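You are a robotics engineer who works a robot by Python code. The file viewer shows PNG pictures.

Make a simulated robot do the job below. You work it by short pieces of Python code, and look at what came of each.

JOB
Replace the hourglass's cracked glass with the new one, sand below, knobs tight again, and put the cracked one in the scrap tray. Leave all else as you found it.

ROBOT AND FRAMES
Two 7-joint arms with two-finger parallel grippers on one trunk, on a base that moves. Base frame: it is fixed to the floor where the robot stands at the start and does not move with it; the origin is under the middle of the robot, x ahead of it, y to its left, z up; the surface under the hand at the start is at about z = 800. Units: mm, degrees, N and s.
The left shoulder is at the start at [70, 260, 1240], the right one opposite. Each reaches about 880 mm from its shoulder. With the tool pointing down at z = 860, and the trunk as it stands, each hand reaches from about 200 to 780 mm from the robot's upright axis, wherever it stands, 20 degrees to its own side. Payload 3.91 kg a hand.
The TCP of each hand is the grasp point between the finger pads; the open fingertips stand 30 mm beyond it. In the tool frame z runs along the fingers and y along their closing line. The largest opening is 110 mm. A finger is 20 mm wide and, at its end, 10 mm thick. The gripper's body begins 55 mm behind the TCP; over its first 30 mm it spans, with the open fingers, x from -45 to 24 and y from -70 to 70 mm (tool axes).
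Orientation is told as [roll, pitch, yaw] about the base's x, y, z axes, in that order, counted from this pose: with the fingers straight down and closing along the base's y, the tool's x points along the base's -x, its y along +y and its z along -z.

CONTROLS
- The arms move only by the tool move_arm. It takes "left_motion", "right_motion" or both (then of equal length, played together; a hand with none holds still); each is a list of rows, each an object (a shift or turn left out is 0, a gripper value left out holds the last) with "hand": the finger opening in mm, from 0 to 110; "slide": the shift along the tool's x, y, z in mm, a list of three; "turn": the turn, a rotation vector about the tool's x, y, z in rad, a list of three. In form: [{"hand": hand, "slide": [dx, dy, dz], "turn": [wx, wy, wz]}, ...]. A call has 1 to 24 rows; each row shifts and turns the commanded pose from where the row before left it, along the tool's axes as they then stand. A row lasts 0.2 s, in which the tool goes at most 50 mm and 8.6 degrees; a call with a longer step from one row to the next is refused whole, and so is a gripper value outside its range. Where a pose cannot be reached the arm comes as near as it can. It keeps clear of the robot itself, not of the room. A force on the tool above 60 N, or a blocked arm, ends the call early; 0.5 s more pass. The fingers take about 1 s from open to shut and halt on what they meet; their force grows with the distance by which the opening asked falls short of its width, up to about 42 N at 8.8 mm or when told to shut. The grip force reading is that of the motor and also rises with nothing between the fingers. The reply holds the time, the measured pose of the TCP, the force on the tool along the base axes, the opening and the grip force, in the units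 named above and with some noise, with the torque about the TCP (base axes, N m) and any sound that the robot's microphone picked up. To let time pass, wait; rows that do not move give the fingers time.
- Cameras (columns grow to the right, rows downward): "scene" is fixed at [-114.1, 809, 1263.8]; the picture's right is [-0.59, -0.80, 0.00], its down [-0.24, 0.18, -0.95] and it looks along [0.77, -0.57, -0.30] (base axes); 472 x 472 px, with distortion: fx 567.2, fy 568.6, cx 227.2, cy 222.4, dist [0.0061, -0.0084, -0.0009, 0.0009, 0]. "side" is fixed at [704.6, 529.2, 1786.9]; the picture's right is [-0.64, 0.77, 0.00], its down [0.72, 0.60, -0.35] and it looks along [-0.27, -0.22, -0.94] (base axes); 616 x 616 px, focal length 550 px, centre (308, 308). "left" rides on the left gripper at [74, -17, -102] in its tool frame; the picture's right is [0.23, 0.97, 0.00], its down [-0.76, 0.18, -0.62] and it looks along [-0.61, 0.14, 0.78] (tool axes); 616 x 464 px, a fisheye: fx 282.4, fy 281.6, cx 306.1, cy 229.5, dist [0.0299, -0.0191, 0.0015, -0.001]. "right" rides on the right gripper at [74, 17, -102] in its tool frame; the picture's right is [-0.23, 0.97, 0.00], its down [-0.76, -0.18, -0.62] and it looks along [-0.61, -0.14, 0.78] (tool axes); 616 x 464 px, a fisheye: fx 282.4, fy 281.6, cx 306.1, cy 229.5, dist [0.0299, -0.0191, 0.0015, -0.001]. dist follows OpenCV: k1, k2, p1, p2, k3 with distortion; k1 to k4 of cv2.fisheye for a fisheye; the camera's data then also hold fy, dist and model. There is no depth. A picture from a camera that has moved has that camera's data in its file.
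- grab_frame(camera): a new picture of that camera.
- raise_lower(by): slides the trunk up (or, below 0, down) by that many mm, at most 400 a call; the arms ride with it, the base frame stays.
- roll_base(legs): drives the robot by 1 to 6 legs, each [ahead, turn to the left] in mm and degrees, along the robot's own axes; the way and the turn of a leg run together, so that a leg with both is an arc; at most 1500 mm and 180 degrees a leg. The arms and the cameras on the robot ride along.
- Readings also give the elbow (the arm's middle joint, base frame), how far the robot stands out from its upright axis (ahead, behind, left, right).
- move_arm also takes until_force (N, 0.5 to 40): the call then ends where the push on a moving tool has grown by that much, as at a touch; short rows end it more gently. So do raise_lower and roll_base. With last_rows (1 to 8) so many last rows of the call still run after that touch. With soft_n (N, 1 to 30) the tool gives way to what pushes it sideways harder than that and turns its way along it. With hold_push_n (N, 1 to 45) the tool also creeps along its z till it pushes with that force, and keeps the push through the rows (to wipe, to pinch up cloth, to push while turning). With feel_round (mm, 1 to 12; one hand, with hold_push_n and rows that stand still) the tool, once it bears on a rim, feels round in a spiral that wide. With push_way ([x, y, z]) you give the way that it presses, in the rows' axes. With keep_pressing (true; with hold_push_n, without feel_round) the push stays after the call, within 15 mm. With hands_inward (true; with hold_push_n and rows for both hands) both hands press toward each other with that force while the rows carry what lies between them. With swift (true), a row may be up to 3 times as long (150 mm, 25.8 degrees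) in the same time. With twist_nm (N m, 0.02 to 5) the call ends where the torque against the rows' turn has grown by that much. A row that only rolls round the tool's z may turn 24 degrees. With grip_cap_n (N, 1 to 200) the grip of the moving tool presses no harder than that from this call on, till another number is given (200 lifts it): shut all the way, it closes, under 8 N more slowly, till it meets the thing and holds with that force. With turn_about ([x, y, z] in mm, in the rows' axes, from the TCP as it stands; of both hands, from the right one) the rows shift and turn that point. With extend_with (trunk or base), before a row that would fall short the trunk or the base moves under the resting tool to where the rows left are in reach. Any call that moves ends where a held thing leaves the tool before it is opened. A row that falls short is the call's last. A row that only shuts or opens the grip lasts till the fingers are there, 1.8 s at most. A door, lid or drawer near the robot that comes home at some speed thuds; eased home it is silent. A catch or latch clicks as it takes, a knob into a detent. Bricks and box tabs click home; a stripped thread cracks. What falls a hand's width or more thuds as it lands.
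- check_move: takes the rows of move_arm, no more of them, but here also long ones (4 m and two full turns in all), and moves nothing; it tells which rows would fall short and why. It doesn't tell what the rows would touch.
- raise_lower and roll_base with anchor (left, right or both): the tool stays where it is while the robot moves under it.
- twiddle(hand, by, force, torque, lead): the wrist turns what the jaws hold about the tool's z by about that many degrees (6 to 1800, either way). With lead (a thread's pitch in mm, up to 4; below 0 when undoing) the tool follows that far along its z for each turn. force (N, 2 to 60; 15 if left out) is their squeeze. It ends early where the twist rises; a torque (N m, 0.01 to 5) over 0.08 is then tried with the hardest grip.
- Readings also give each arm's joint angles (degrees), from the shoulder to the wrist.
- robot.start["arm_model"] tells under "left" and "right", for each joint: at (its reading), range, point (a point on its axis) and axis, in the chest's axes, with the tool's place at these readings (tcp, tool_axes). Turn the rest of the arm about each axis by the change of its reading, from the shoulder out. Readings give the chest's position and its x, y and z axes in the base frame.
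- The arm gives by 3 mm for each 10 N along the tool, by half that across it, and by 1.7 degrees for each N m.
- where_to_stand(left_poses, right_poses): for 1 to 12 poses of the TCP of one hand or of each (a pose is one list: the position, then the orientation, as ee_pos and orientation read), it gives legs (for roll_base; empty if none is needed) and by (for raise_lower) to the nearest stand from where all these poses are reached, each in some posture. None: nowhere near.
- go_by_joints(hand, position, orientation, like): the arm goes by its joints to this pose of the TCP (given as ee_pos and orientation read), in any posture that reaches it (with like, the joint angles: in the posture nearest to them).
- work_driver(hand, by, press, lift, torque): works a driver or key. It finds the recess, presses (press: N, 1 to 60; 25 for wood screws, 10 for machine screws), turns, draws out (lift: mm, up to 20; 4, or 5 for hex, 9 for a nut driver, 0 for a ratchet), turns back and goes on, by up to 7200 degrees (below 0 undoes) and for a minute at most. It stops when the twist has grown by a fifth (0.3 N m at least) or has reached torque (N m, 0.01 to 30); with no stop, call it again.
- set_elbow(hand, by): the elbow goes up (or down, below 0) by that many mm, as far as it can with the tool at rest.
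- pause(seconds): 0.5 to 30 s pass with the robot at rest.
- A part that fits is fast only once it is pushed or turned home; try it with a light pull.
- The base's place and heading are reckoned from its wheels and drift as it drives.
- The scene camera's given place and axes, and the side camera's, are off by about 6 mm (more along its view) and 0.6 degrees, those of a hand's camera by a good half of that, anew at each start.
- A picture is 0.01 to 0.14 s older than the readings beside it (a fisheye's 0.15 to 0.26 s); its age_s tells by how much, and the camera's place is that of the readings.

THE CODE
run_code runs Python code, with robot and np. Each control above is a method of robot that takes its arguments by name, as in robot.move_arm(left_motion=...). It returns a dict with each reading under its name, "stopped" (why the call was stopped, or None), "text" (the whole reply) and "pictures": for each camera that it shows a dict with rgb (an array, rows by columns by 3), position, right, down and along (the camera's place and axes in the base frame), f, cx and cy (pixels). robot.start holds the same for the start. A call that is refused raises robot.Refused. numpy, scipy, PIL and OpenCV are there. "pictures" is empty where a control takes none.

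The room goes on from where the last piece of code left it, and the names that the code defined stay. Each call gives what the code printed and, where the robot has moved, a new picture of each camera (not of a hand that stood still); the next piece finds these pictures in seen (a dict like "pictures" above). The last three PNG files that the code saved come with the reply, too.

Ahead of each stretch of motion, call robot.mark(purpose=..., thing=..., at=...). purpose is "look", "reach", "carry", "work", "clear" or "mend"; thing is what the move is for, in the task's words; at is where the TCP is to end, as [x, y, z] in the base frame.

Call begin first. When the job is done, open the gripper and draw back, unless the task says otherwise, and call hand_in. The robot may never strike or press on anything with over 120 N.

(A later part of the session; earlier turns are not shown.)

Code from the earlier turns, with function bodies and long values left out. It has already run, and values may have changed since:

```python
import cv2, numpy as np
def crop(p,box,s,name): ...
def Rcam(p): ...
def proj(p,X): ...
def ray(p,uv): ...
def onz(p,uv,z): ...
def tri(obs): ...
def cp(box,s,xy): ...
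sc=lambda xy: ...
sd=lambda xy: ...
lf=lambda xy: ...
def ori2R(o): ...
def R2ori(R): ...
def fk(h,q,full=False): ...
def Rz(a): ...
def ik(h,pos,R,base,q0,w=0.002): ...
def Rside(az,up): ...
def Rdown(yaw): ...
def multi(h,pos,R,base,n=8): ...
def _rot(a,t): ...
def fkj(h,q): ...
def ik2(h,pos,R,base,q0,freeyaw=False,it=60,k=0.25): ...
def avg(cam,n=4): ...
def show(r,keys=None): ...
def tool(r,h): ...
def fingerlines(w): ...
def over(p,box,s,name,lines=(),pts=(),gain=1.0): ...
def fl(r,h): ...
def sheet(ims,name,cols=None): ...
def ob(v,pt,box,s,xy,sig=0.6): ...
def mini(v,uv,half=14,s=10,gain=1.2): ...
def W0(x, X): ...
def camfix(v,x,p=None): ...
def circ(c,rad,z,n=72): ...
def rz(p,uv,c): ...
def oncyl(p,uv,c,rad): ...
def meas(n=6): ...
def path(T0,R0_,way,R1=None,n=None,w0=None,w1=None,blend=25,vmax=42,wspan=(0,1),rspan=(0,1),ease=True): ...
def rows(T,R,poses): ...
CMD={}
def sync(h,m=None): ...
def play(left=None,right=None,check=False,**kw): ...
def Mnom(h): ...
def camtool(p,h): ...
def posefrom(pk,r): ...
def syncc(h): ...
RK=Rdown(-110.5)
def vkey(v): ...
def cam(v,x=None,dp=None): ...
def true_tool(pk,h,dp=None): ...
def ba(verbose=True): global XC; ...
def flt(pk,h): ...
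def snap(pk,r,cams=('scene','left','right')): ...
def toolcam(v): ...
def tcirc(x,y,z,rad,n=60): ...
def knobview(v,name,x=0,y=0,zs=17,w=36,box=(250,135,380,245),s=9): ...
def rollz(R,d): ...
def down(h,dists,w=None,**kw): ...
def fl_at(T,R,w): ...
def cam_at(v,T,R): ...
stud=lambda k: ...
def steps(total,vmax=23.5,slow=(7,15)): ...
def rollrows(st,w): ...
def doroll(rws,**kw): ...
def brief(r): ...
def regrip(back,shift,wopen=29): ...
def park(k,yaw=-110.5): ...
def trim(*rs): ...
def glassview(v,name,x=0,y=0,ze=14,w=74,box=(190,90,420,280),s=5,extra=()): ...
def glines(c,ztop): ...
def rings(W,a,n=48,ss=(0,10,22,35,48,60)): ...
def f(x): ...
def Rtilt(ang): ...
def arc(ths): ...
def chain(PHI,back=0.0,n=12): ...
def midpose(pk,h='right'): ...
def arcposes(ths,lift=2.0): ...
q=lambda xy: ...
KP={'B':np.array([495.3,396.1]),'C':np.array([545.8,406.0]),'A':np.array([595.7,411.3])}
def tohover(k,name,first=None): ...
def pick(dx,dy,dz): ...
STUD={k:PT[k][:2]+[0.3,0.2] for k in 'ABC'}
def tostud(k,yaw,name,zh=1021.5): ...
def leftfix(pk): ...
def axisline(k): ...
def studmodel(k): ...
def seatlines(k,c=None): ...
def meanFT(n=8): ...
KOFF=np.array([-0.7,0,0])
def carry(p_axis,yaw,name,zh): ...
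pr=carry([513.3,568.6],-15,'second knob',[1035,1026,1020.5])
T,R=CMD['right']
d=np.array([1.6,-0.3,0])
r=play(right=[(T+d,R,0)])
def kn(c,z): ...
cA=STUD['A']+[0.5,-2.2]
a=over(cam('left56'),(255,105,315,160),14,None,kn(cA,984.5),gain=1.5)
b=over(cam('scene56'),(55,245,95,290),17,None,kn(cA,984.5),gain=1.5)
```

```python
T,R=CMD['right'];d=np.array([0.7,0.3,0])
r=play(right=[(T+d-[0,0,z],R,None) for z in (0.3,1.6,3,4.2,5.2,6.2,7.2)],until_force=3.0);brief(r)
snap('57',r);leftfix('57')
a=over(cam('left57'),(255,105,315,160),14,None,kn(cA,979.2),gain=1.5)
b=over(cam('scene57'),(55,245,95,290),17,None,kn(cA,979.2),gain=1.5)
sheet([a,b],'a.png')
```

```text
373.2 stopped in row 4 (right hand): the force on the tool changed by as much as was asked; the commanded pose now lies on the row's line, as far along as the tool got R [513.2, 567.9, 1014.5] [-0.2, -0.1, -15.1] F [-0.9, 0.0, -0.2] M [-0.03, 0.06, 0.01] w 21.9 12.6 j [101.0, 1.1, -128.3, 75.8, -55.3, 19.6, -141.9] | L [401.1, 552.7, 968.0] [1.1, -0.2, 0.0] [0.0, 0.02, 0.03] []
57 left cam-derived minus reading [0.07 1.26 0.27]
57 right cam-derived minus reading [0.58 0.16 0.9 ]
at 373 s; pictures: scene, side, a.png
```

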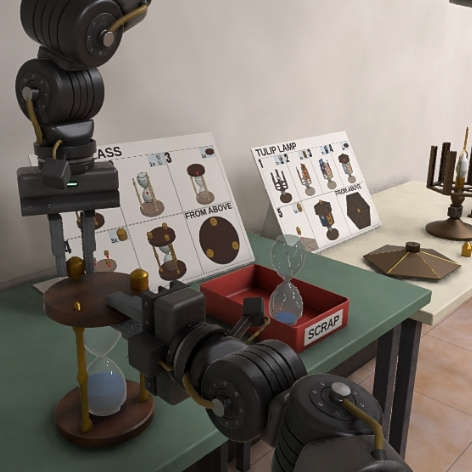

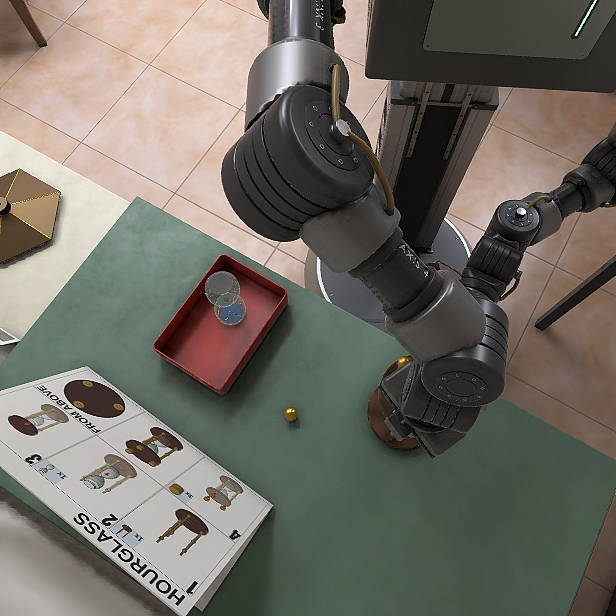

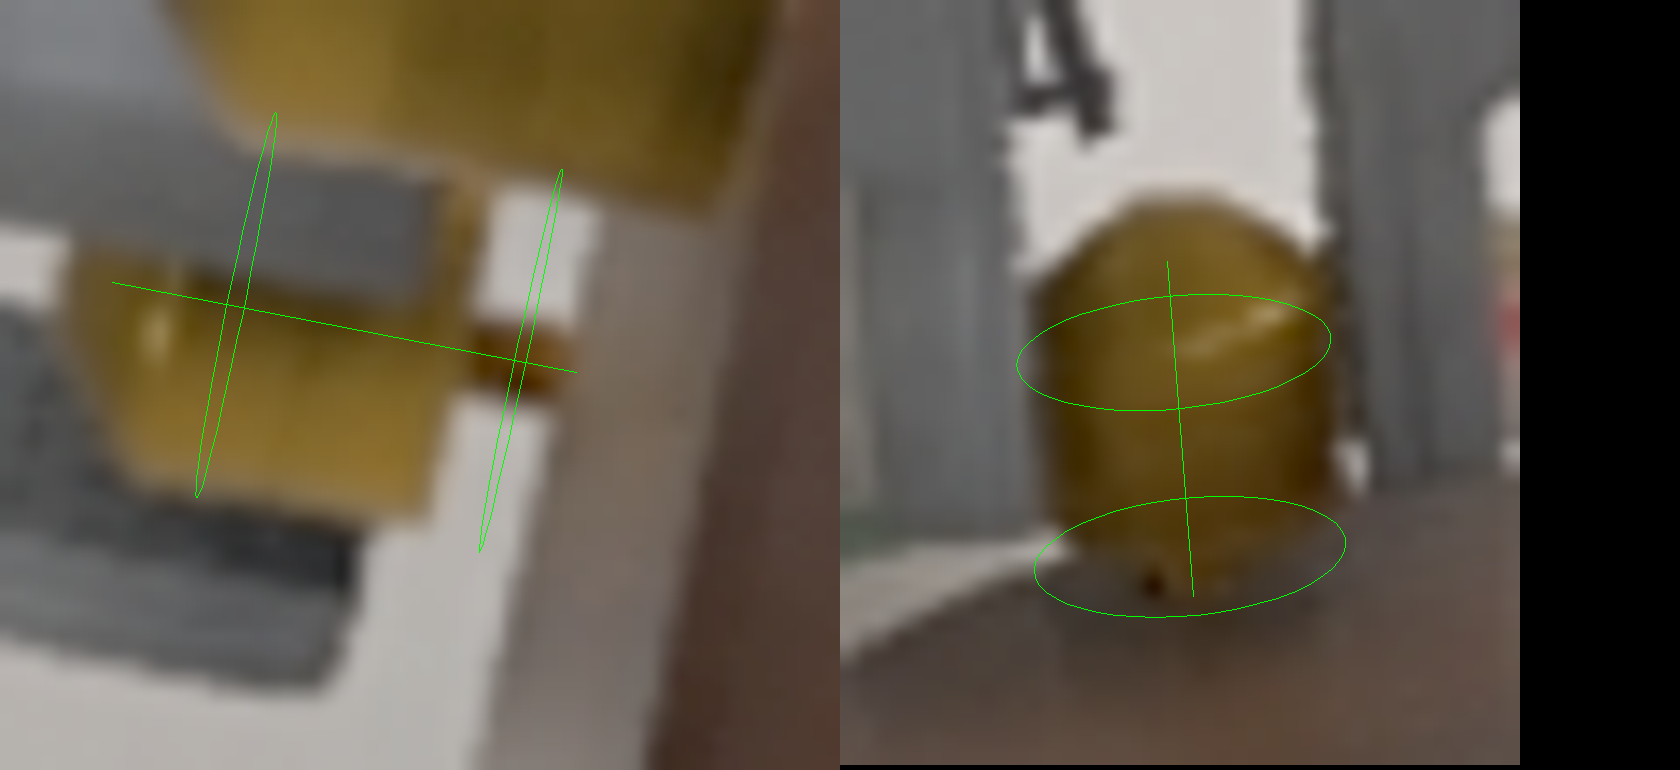

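```python
sync('right',r)
T,R=CMD['right'];d=np.array([-0.2,0.6,0])
r=play(right=[(T+d-[0,0,z],R,None) for z in (0.2,1.2,2.2,3.2,4.2,5.2)],until_force=4.0);brief(r)
snap('58',r);leftfix('58')
a=over(cam('left58'),(255,105,315,160),14,None,kn(cA,979.2),gain=1.5)
b=over(cam('scene58'),(55,245,95,290),17,None,kn(cA,979.2),gain=1.5)
sheet([a,b],'a.png')
```

```text
375.1 stopped in row 6 (right hand): the force on the tool changed by as much as was asked; the commanded pose now lies on the row's line, as far along as the tool got R [512.5, 566.4, 1011.2] [-0.2, -0.1, -15.1] F [-0.7, -1.9, 1.5] M [-0.06, 0.05, 0.01] w 21.9 12.2 j [100.7, 1.0, -128.4, 75.5, -55.1, 19.5, -141.9] | L [401.6, 553.0, 968.6] [0.8, 0.3, 0.2] [-0.01, 0.08, 0.04] []
58 left cam-derived minus reading [-0.26  0.89 -0.33]
58 right cam-derived minus reading [1.07 1.07 0.83]
at 375 s; pictures: scene, side, a.png
```

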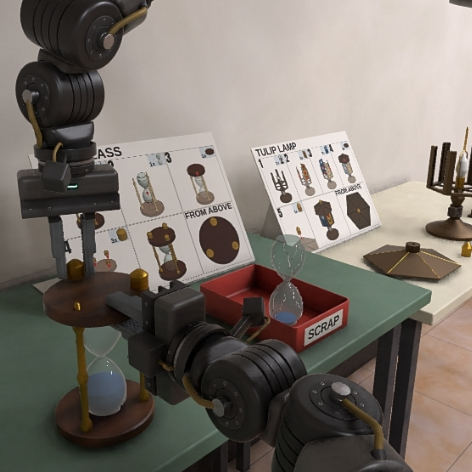

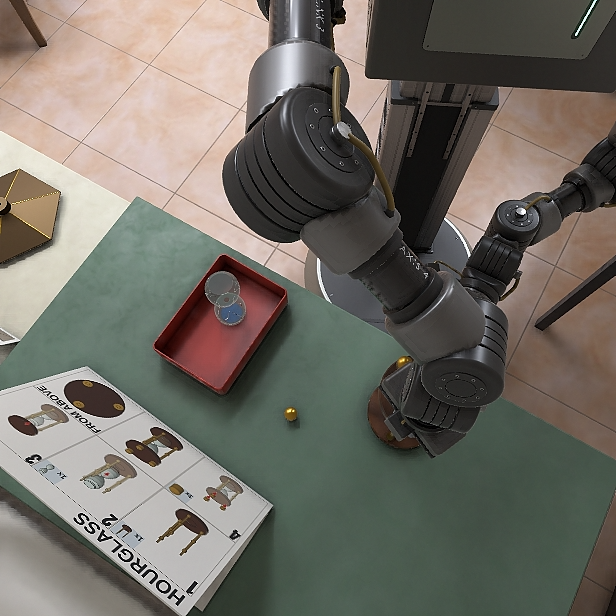

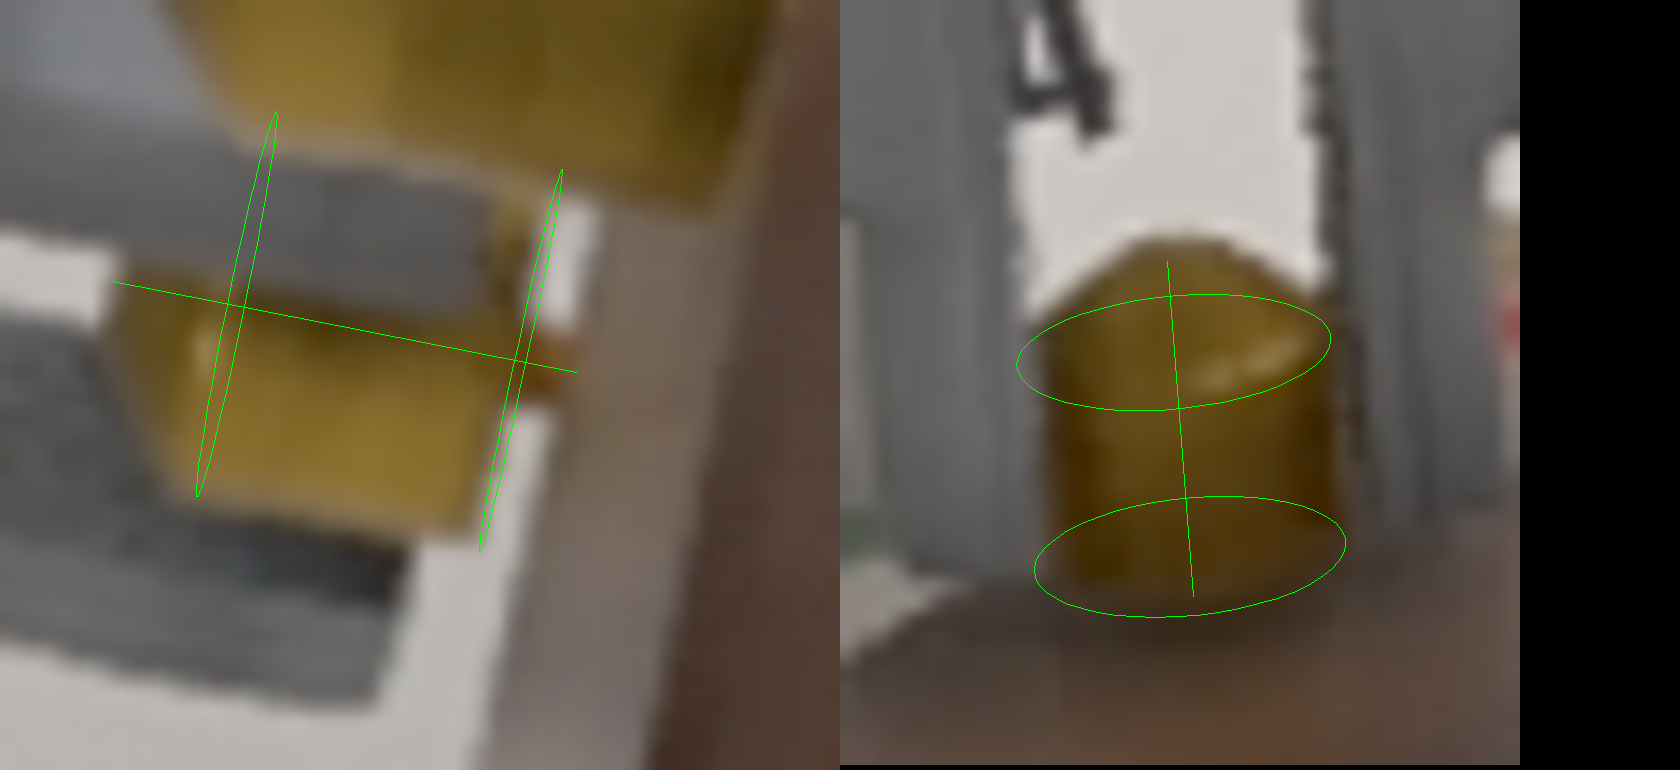

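```python
robot.mark(purpose='work',thing='second knob (screw on)',at=[513.,567.,1009.])
r=robot.move_arm(right_motion=rollrows(steps(300),0),turn_about=[-0.7,0,0],hold_push_n=3,twist_nm=0.15);brief(r)
snap('59',r);leftfix('59')
a=over(cam('left58'),(255,105,315,160),14,None,kn(cA,979.2),gain=1.5)
b=over(cam('left59'),(255,105,315,160),14,None,kn(cA,979.2),gain=1.5)
sheet([a,b],'a.png')
knobview('right59','b.png',x=-0.7,y=0,zs=16.7,w=22)
```

```text
378.8 None R [513.2, 568.5, 1011.4] [0.0, 0.3, 44.4] F [-1.4, -2.7, 3.0] M [-0.07, 0.07, 0.04] w 21.9 12.5 j [84.4, 5.8, -92.7, 65.4, -85.0, -3.4, 141.2] | L [401.8, 553.1, 968.7] [0.6, 0.5, 0.5] [0.07, 0.03, 0.0] []
59 left cam-derived minus reading [-0.28  0.9  -0.39]
59 right cam-derived minus reading [-0.1  -0.35 -0.44]
at 379 s; pictures: scene, right, side, a.png, b.png
```

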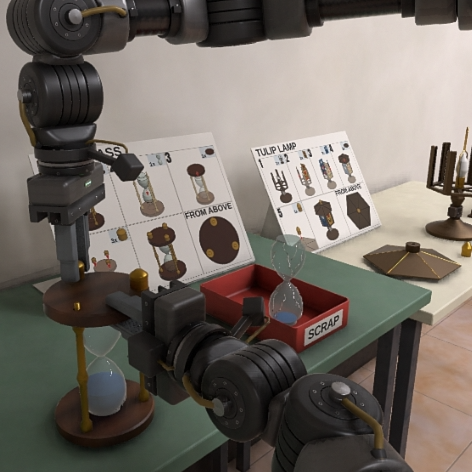

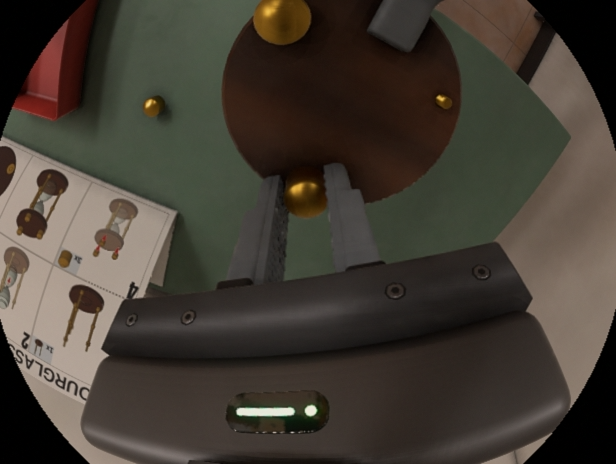

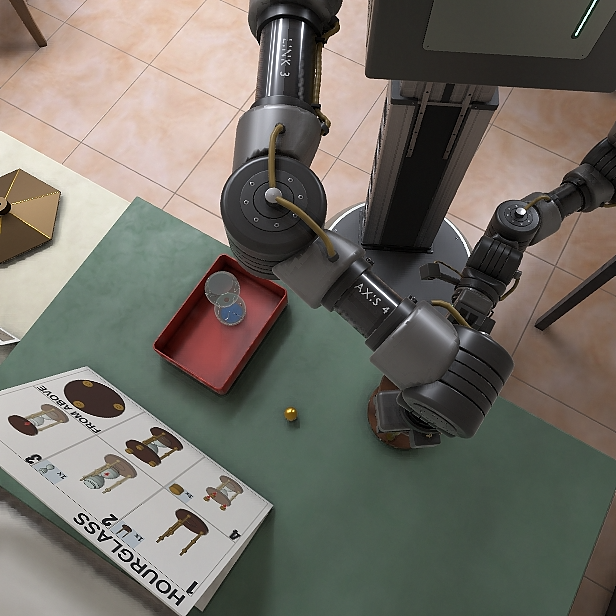

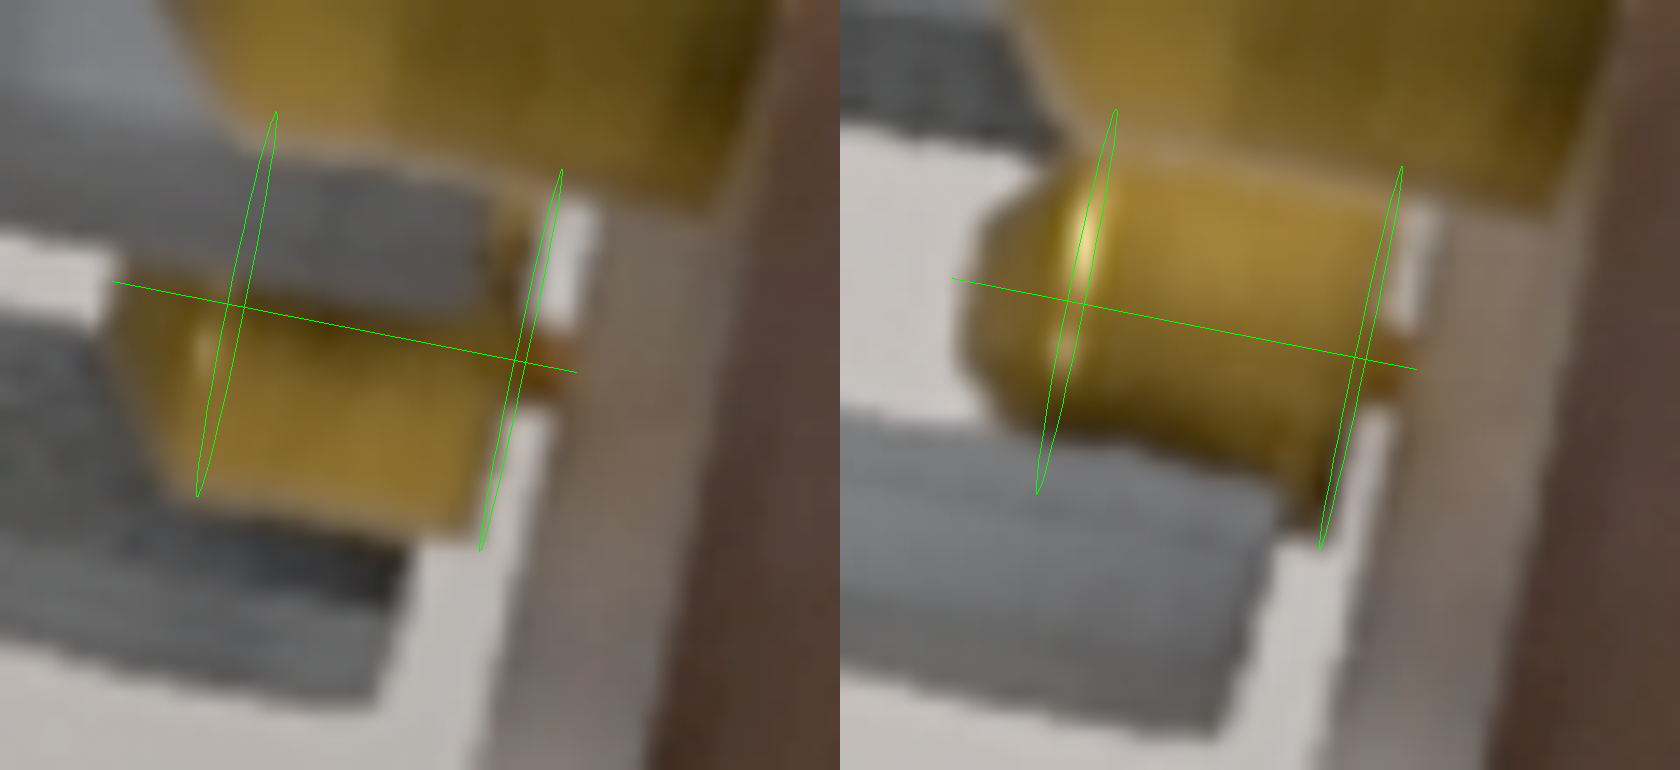

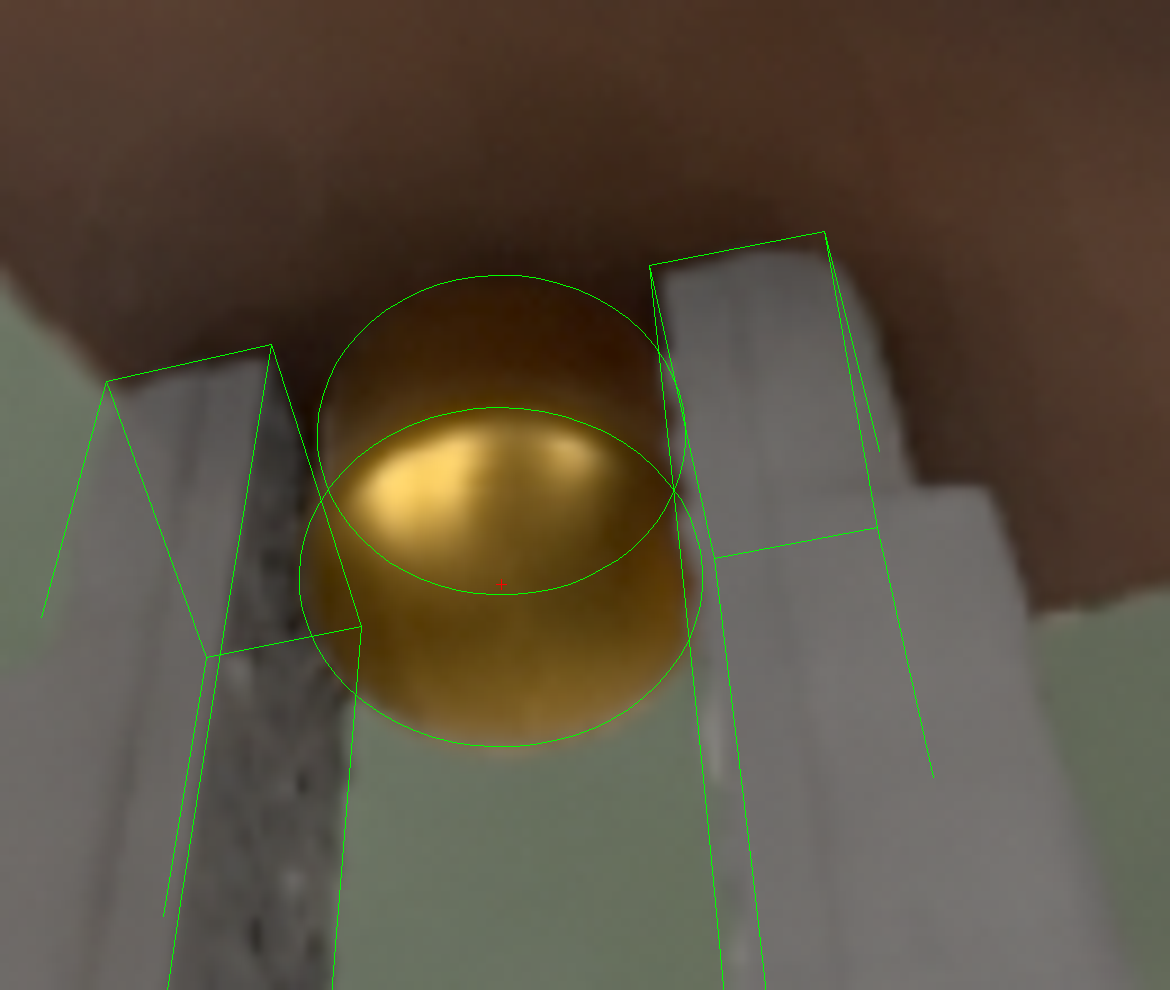

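```python
sync('right',r)
r=regrip(-295,[0.2,0.0,0.0]);brief(r)
r2=doroll(rollrows(steps(300),0),twist_nm=0.15);brief(r2)
if not r2['stopped']:
    d=trim(r,r2);print('trim',d)
    r=regrip(-300,[d[0],d[1],-0.8]);brief(r)
    r2=doroll(rollrows(steps(300),0),twist_nm=0.15);brief(r2)
r1=r;r=r2
snap('60',r);leftfix('60')
a=over(cam('left59'),(255,105,315,160),14,None,kn(cA,976),gain=1.5)
b=over(cam('left60'),(255,105,315,160),14,None,kn(cA,976),gain=1.5)
sheet([a,b],'a.png')
knobview('right60','b.png',x=0,y=0,zs=17.5,w=22)
```

```text
384.1 None R [512.9, 568.6, 1011.8] [-0.5, -0.1, -20.2] F [0.3, 0.1, 0.8] M [0.0, 0.02, 0.02] w 21.5 12.1 j [101.4, 0.3, -130.3, 75.7, -53.4, 20.6, -136.1] | L [401.7, 553.1, 968.6] [0.8, -0.2, 0.9] [-0.01, 0.02, 0.0] []
387.5 None R [513.6, 568.7, 1010.2] [-0.5, 0.5, 39.5] F [-0.2, -2.5, 0.6] M [0.01, 0.09, 0.0] w 21.5 12.7 j [90.9, 4.6, -107.4, 69.0, -74.7, 7.2, 151.6] | L [401.9, 553.5, 968.6] [1.9, 0.2, 0.8] [-0.07, 0.05, 0.07] []
trim [0. 0.]
392.4 None R [514.4, 567.4, 1008.9] [-0.5, -0.2, -20.2] F [-0.7, -0.2, 0.6] M [0.03, 0.03, 0.0] w 21.8 12.5 j [100.1, 0.8, -128.3, 74.8, -55.6, 19.3, -137.3] | L [401.9, 553.5, 968.6] [0.1, 0.1, 0.4] [0.0, 0.01, -0.04] []
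395.9 None R [514.7, 567.5, 1008.7] [-0.2, 0.2, 39.8] F [1.8, 0.4, -0.4] M [0.07, -0.01, 0.02] w 21.8 12.0 j [91.6, 4.7, -109.3, 70.1, -72.6, 8.0, 152.5] | L [401.1, 552.9, 968.2] [0.0, 1.1, 2.3] [0.13, -0.13, -0.02] []
60 left cam-derived minus reading [1.29 0.66 0.06]
60 right cam-derived minus reading [-0.55  2.    0.54]
at 396 s; pictures: scene, right, side, a.png, b.png
```

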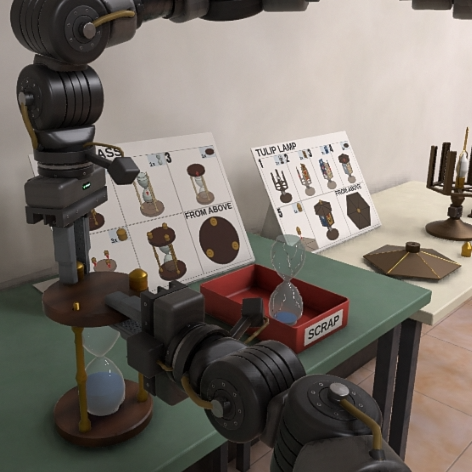

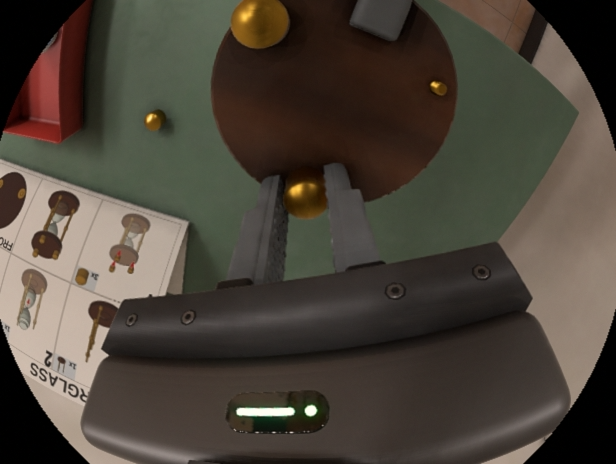

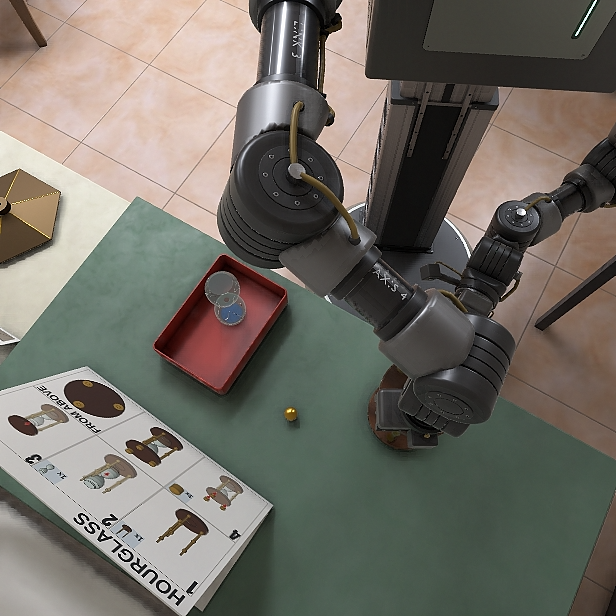

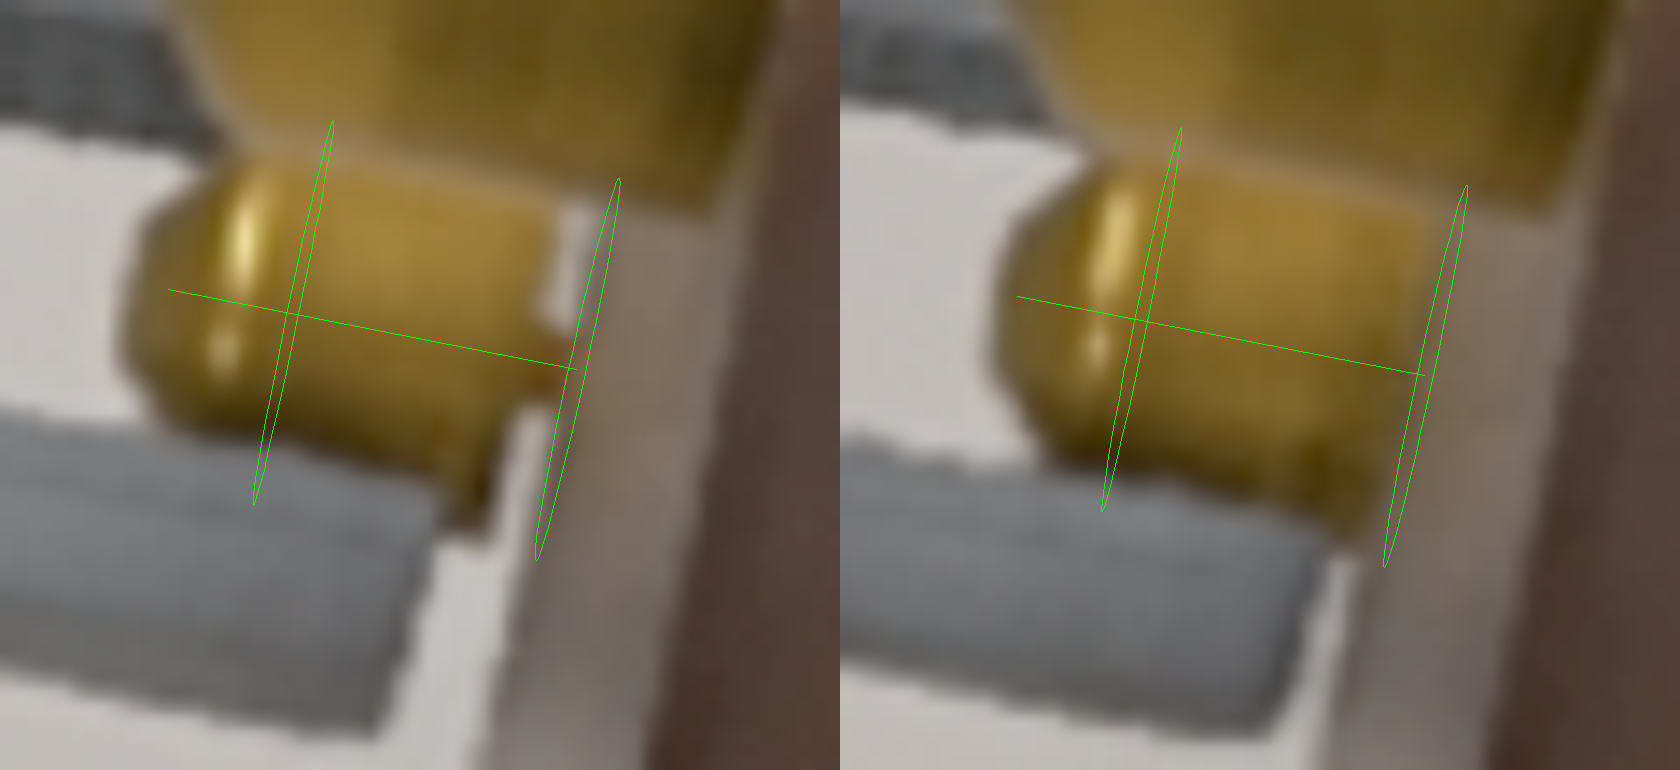

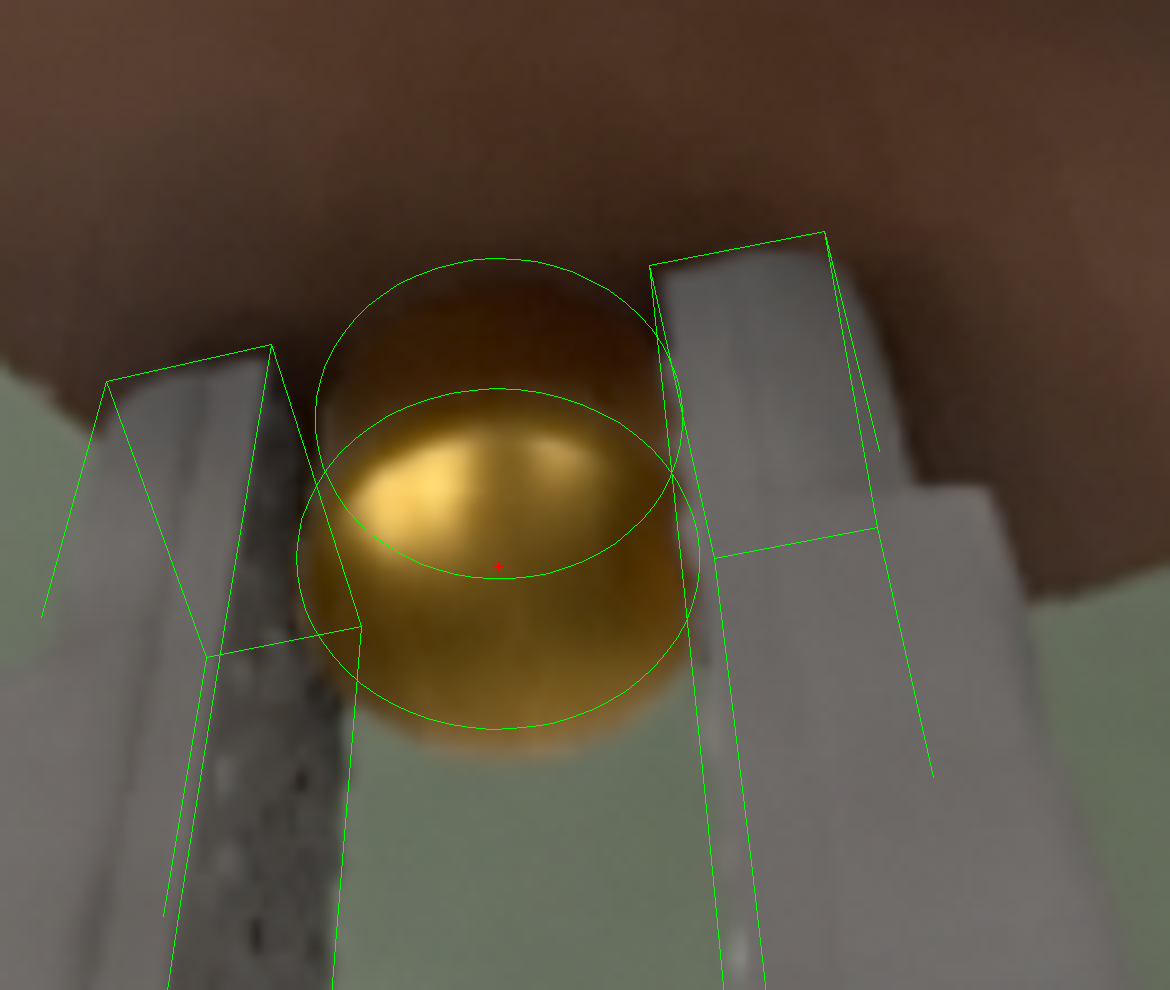

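```python
rws=[{'hand':29.,'slide':[float(x) for x in CMD['right'][1].T@np.array([0,0,0.3])]}]+rollrows(steps(-300),29)+[{'hand':0.}]
r=doroll(rws,grip_cap_n=32);brief(r)
st=[7,15]+[23]*6+[15,11]+[8.5]*12+[4,3]
print(sum(st),len(st))
try:
    r=doroll(rollrows(st,0),twist_nm=0.17,last_rows=2);brief(r);print(r['text'].split('\n')[-1])
except robot.Refused as e:
    print('refused',e)
```

```text
400.5 None R [514.8, 567.6, 1009.2] [0.0, -0.3, -20.0] F [2.1, 1.6, 1.7] M [0.03, -0.02, -0.01] w 21.3 27.7 j [100.2, 1.1, -127.9, 75.4, -55.7, 18.7, -137.5] | L [401.3, 552.7, 968.3] [1.1, 1.1, 2.7] [0.11, -0.08, 0.04] []
295.0 24
refused last_rows goes with until_force, without extend_with, and is less than the rows
at 401 s; pictures: scene, right, side
```

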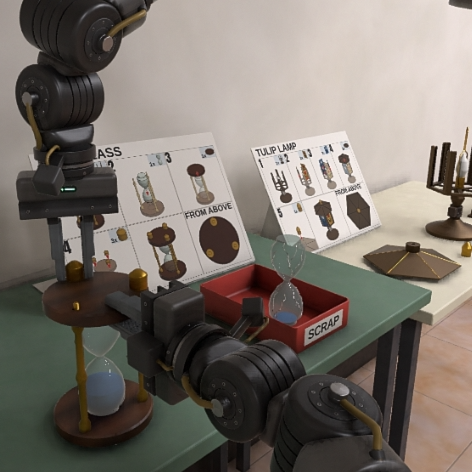

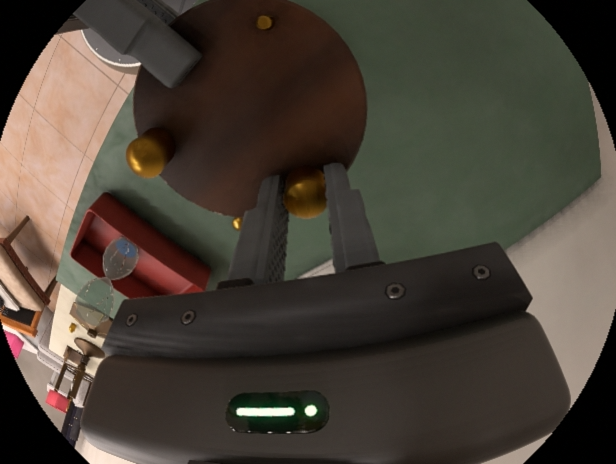

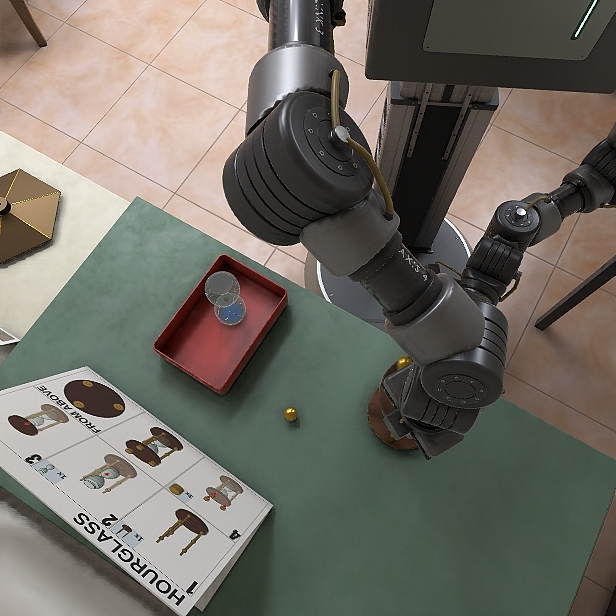

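```python
st=[7,15]+[23]*6+[15,11]+[8]*14
r=doroll(rollrows(st,0),twist_nm=0.17);brief(r)
if r['stopped']:
    sync('right',r)
    if r['right_wrist_torque'][2]<0.12:
        r=doroll(rollrows([3,3,2],0));brief(r)
snap('61',r);leftfix('61')
a=over(cam('left60'),(255,105,315,160),14,None,kn(cA,976),gain=1.5)
b=over(cam('left61'),(255,105,315,160),14,None,kn(cA,976),gain=1.5)
sheet([a,b],'a.png')
```

```text
404.6 stopped in row 14 (right hand): the torque grew by the amount asked; the commanded pose is now the measured one R [515.0, 569.8, 1007.0] [0.2, 0.3, 125.6] F [-0.9, 0.1, 0.2] M [0.01, -0.04, -0.1] w 21.0 27.9 j [93.2, 4.3, -112.0, 70.6, -70.6, 10.2, 67.8] | L [403.1, 554.0, 969.3] [1.6, 2.0, 1.4] [-0.02, -0.02, 0.29] []
405.5 None R [515.1, 568.2, 1007.1] [0.2, 0.1, 118.3] F [2.2, 0.9, 1.4] M [0.05, -0.06, 0.19] w 21.0 28.4 j [94.5, 4.2, -114.1, 71.7, -68.8, 11.8, 76.4] | L [403.1, 553.9, 969.3] [2.2, 0.9, -1.8] [0.04, -0.01, 0.02] []
61 left cam-derived minus reading [ 0.11 -1.17 -1.17]
61 right cam-derived minus reading [-0.66  0.48  2.19]
at 406 s; pictures: scene, right, side, a.png
```

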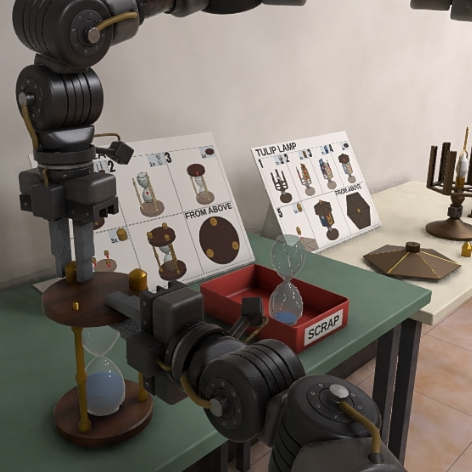

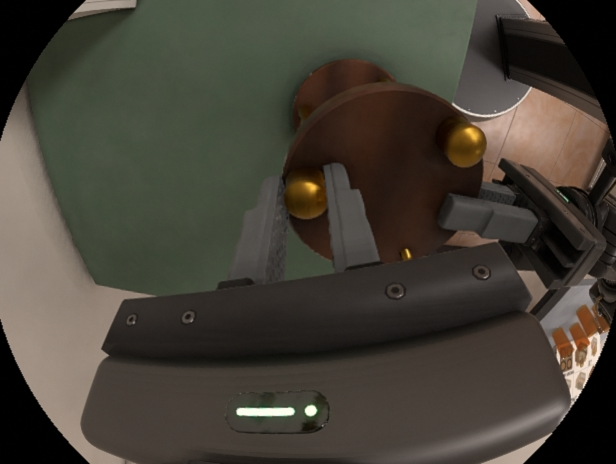

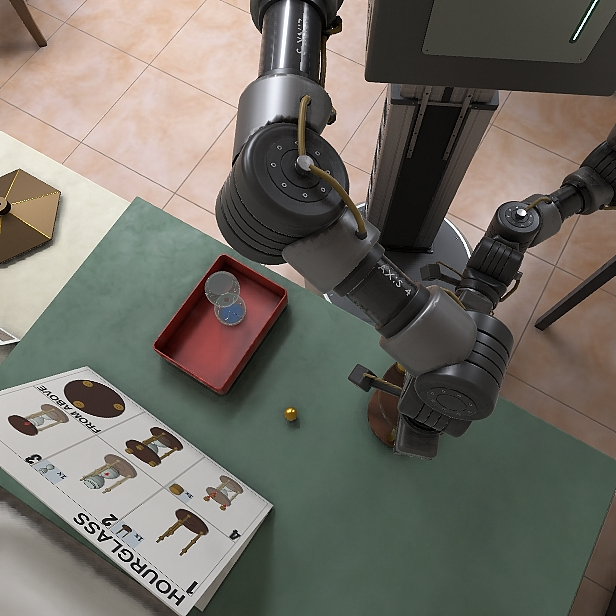

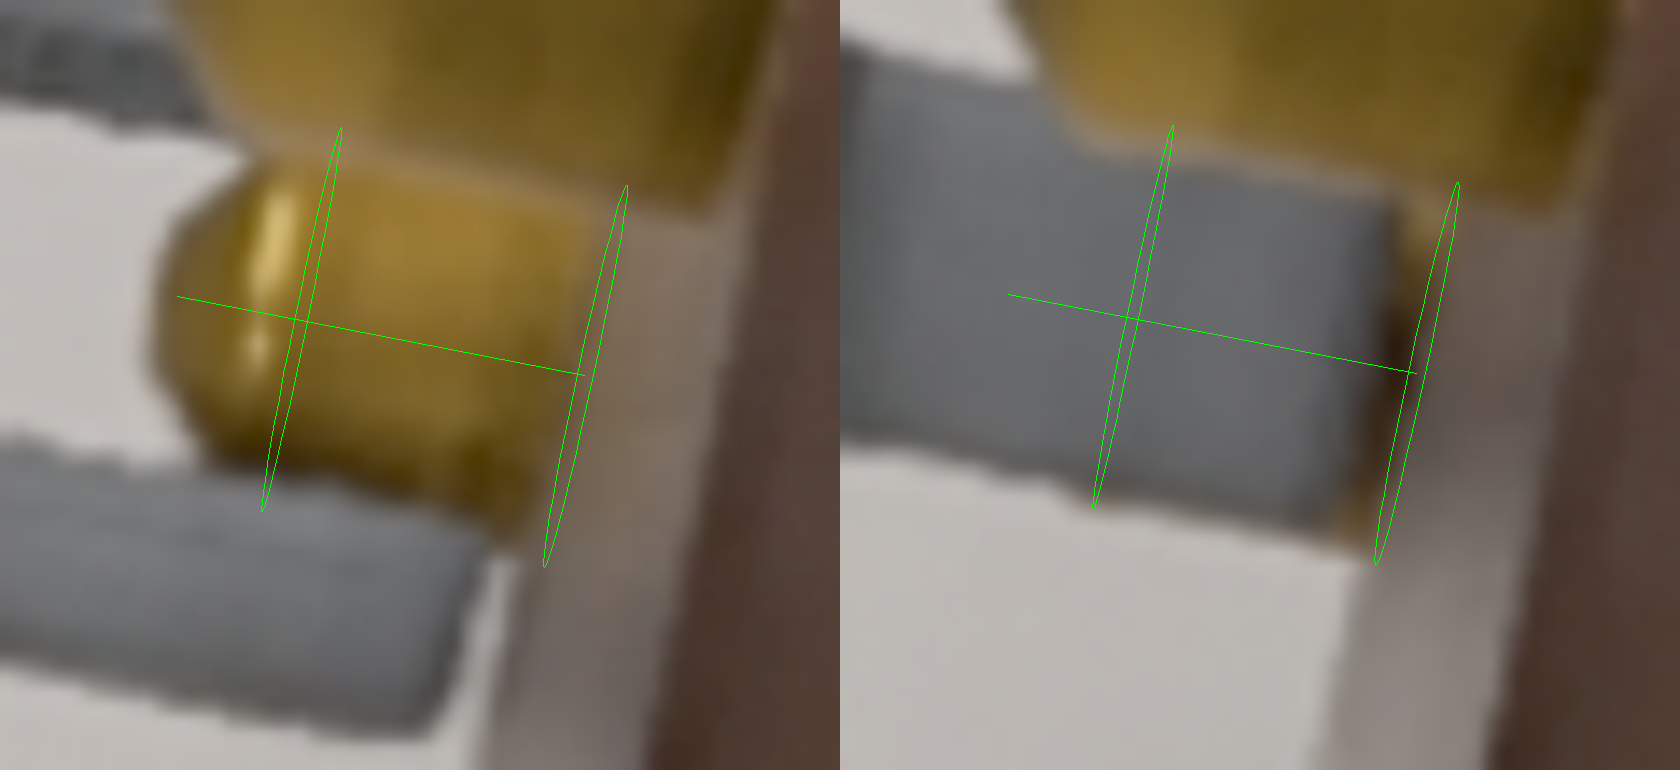

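```python
sync('right',r)
T,R=CMD['right'];p=KP['A']
way=[np.r_[T[:2],1062],np.r_[p+[-3,12],1060],np.r_[p,960],np.r_[p,862]]
pr=path(T,R,way,RK,blend=[16,50,40],vmax=34,w0=29,w1=38,rspan=(0.08,0.92),wspan=(0.15,0.6))
print(len(pr));play(right=pr,check=True)
robot.mark(purpose='clear',thing='second knob',at=[float(T[0]),float(T[1]),1056.])
r=play(right=[(T,R,29)]);brief(r)
robot.mark(purpose='reach',thing='third knob',at=[float(p[0]),float(p[1]),834.])
r=play(right=pr);brief(r)
snap('62',r);leftfix('62')
print(CMD['right'][0])
a=over(cam('left62'),(225,45,340,170),7,None,kn(cA,976),gain=1.5)
b=over(cam('scene62'),(45,245,165,335),8,None,studmodel('C'),gain=1.5)
sheet([a,b],'a.png')
knobview('right62','b.png',x=0,y=0,zs=17.7+27.6,w=38,box=(250,100,380,230))
```

```text
22
every row is in reach
406.1 None R [515.6, 568.3, 1006.7] [0.2, 0.1, 118.3] F [1.1, 1.1, 0.0] M [-0.01, -0.02, 0.01] w 28.8 0.1 j [94.5, 4.1, -114.2, 71.5, -68.8, 11.8, 76.2] | L [403.1, 553.8, 969.3] [0.9, 1.8, -2.9] [0.02, 0.1, 0.01] []
411.0 None R [596.4, 411.1, 863.6] [0.1, -0.2, -110.7] F [-0.8, 0.2, -0.4] M [-0.03, 0.0, -0.01] w 38.2 0.1 j [82.3, 22.8, -124.7, 75.3, -51.9, 1.9, -68.0] | L [402.8, 553.6, 969.3] [1.3, 0.7, -3.2] [0.03, 0.01, 0.02] []
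62 left cam-derived minus reading [-0.89  0.12 -0.72]
62 right cam-derived minus reading [ 0.04 -0.13  0.56]
[595.7 411.3 862. ]
at 411 s; pictures: scene, right, side, a.png, b.png
```

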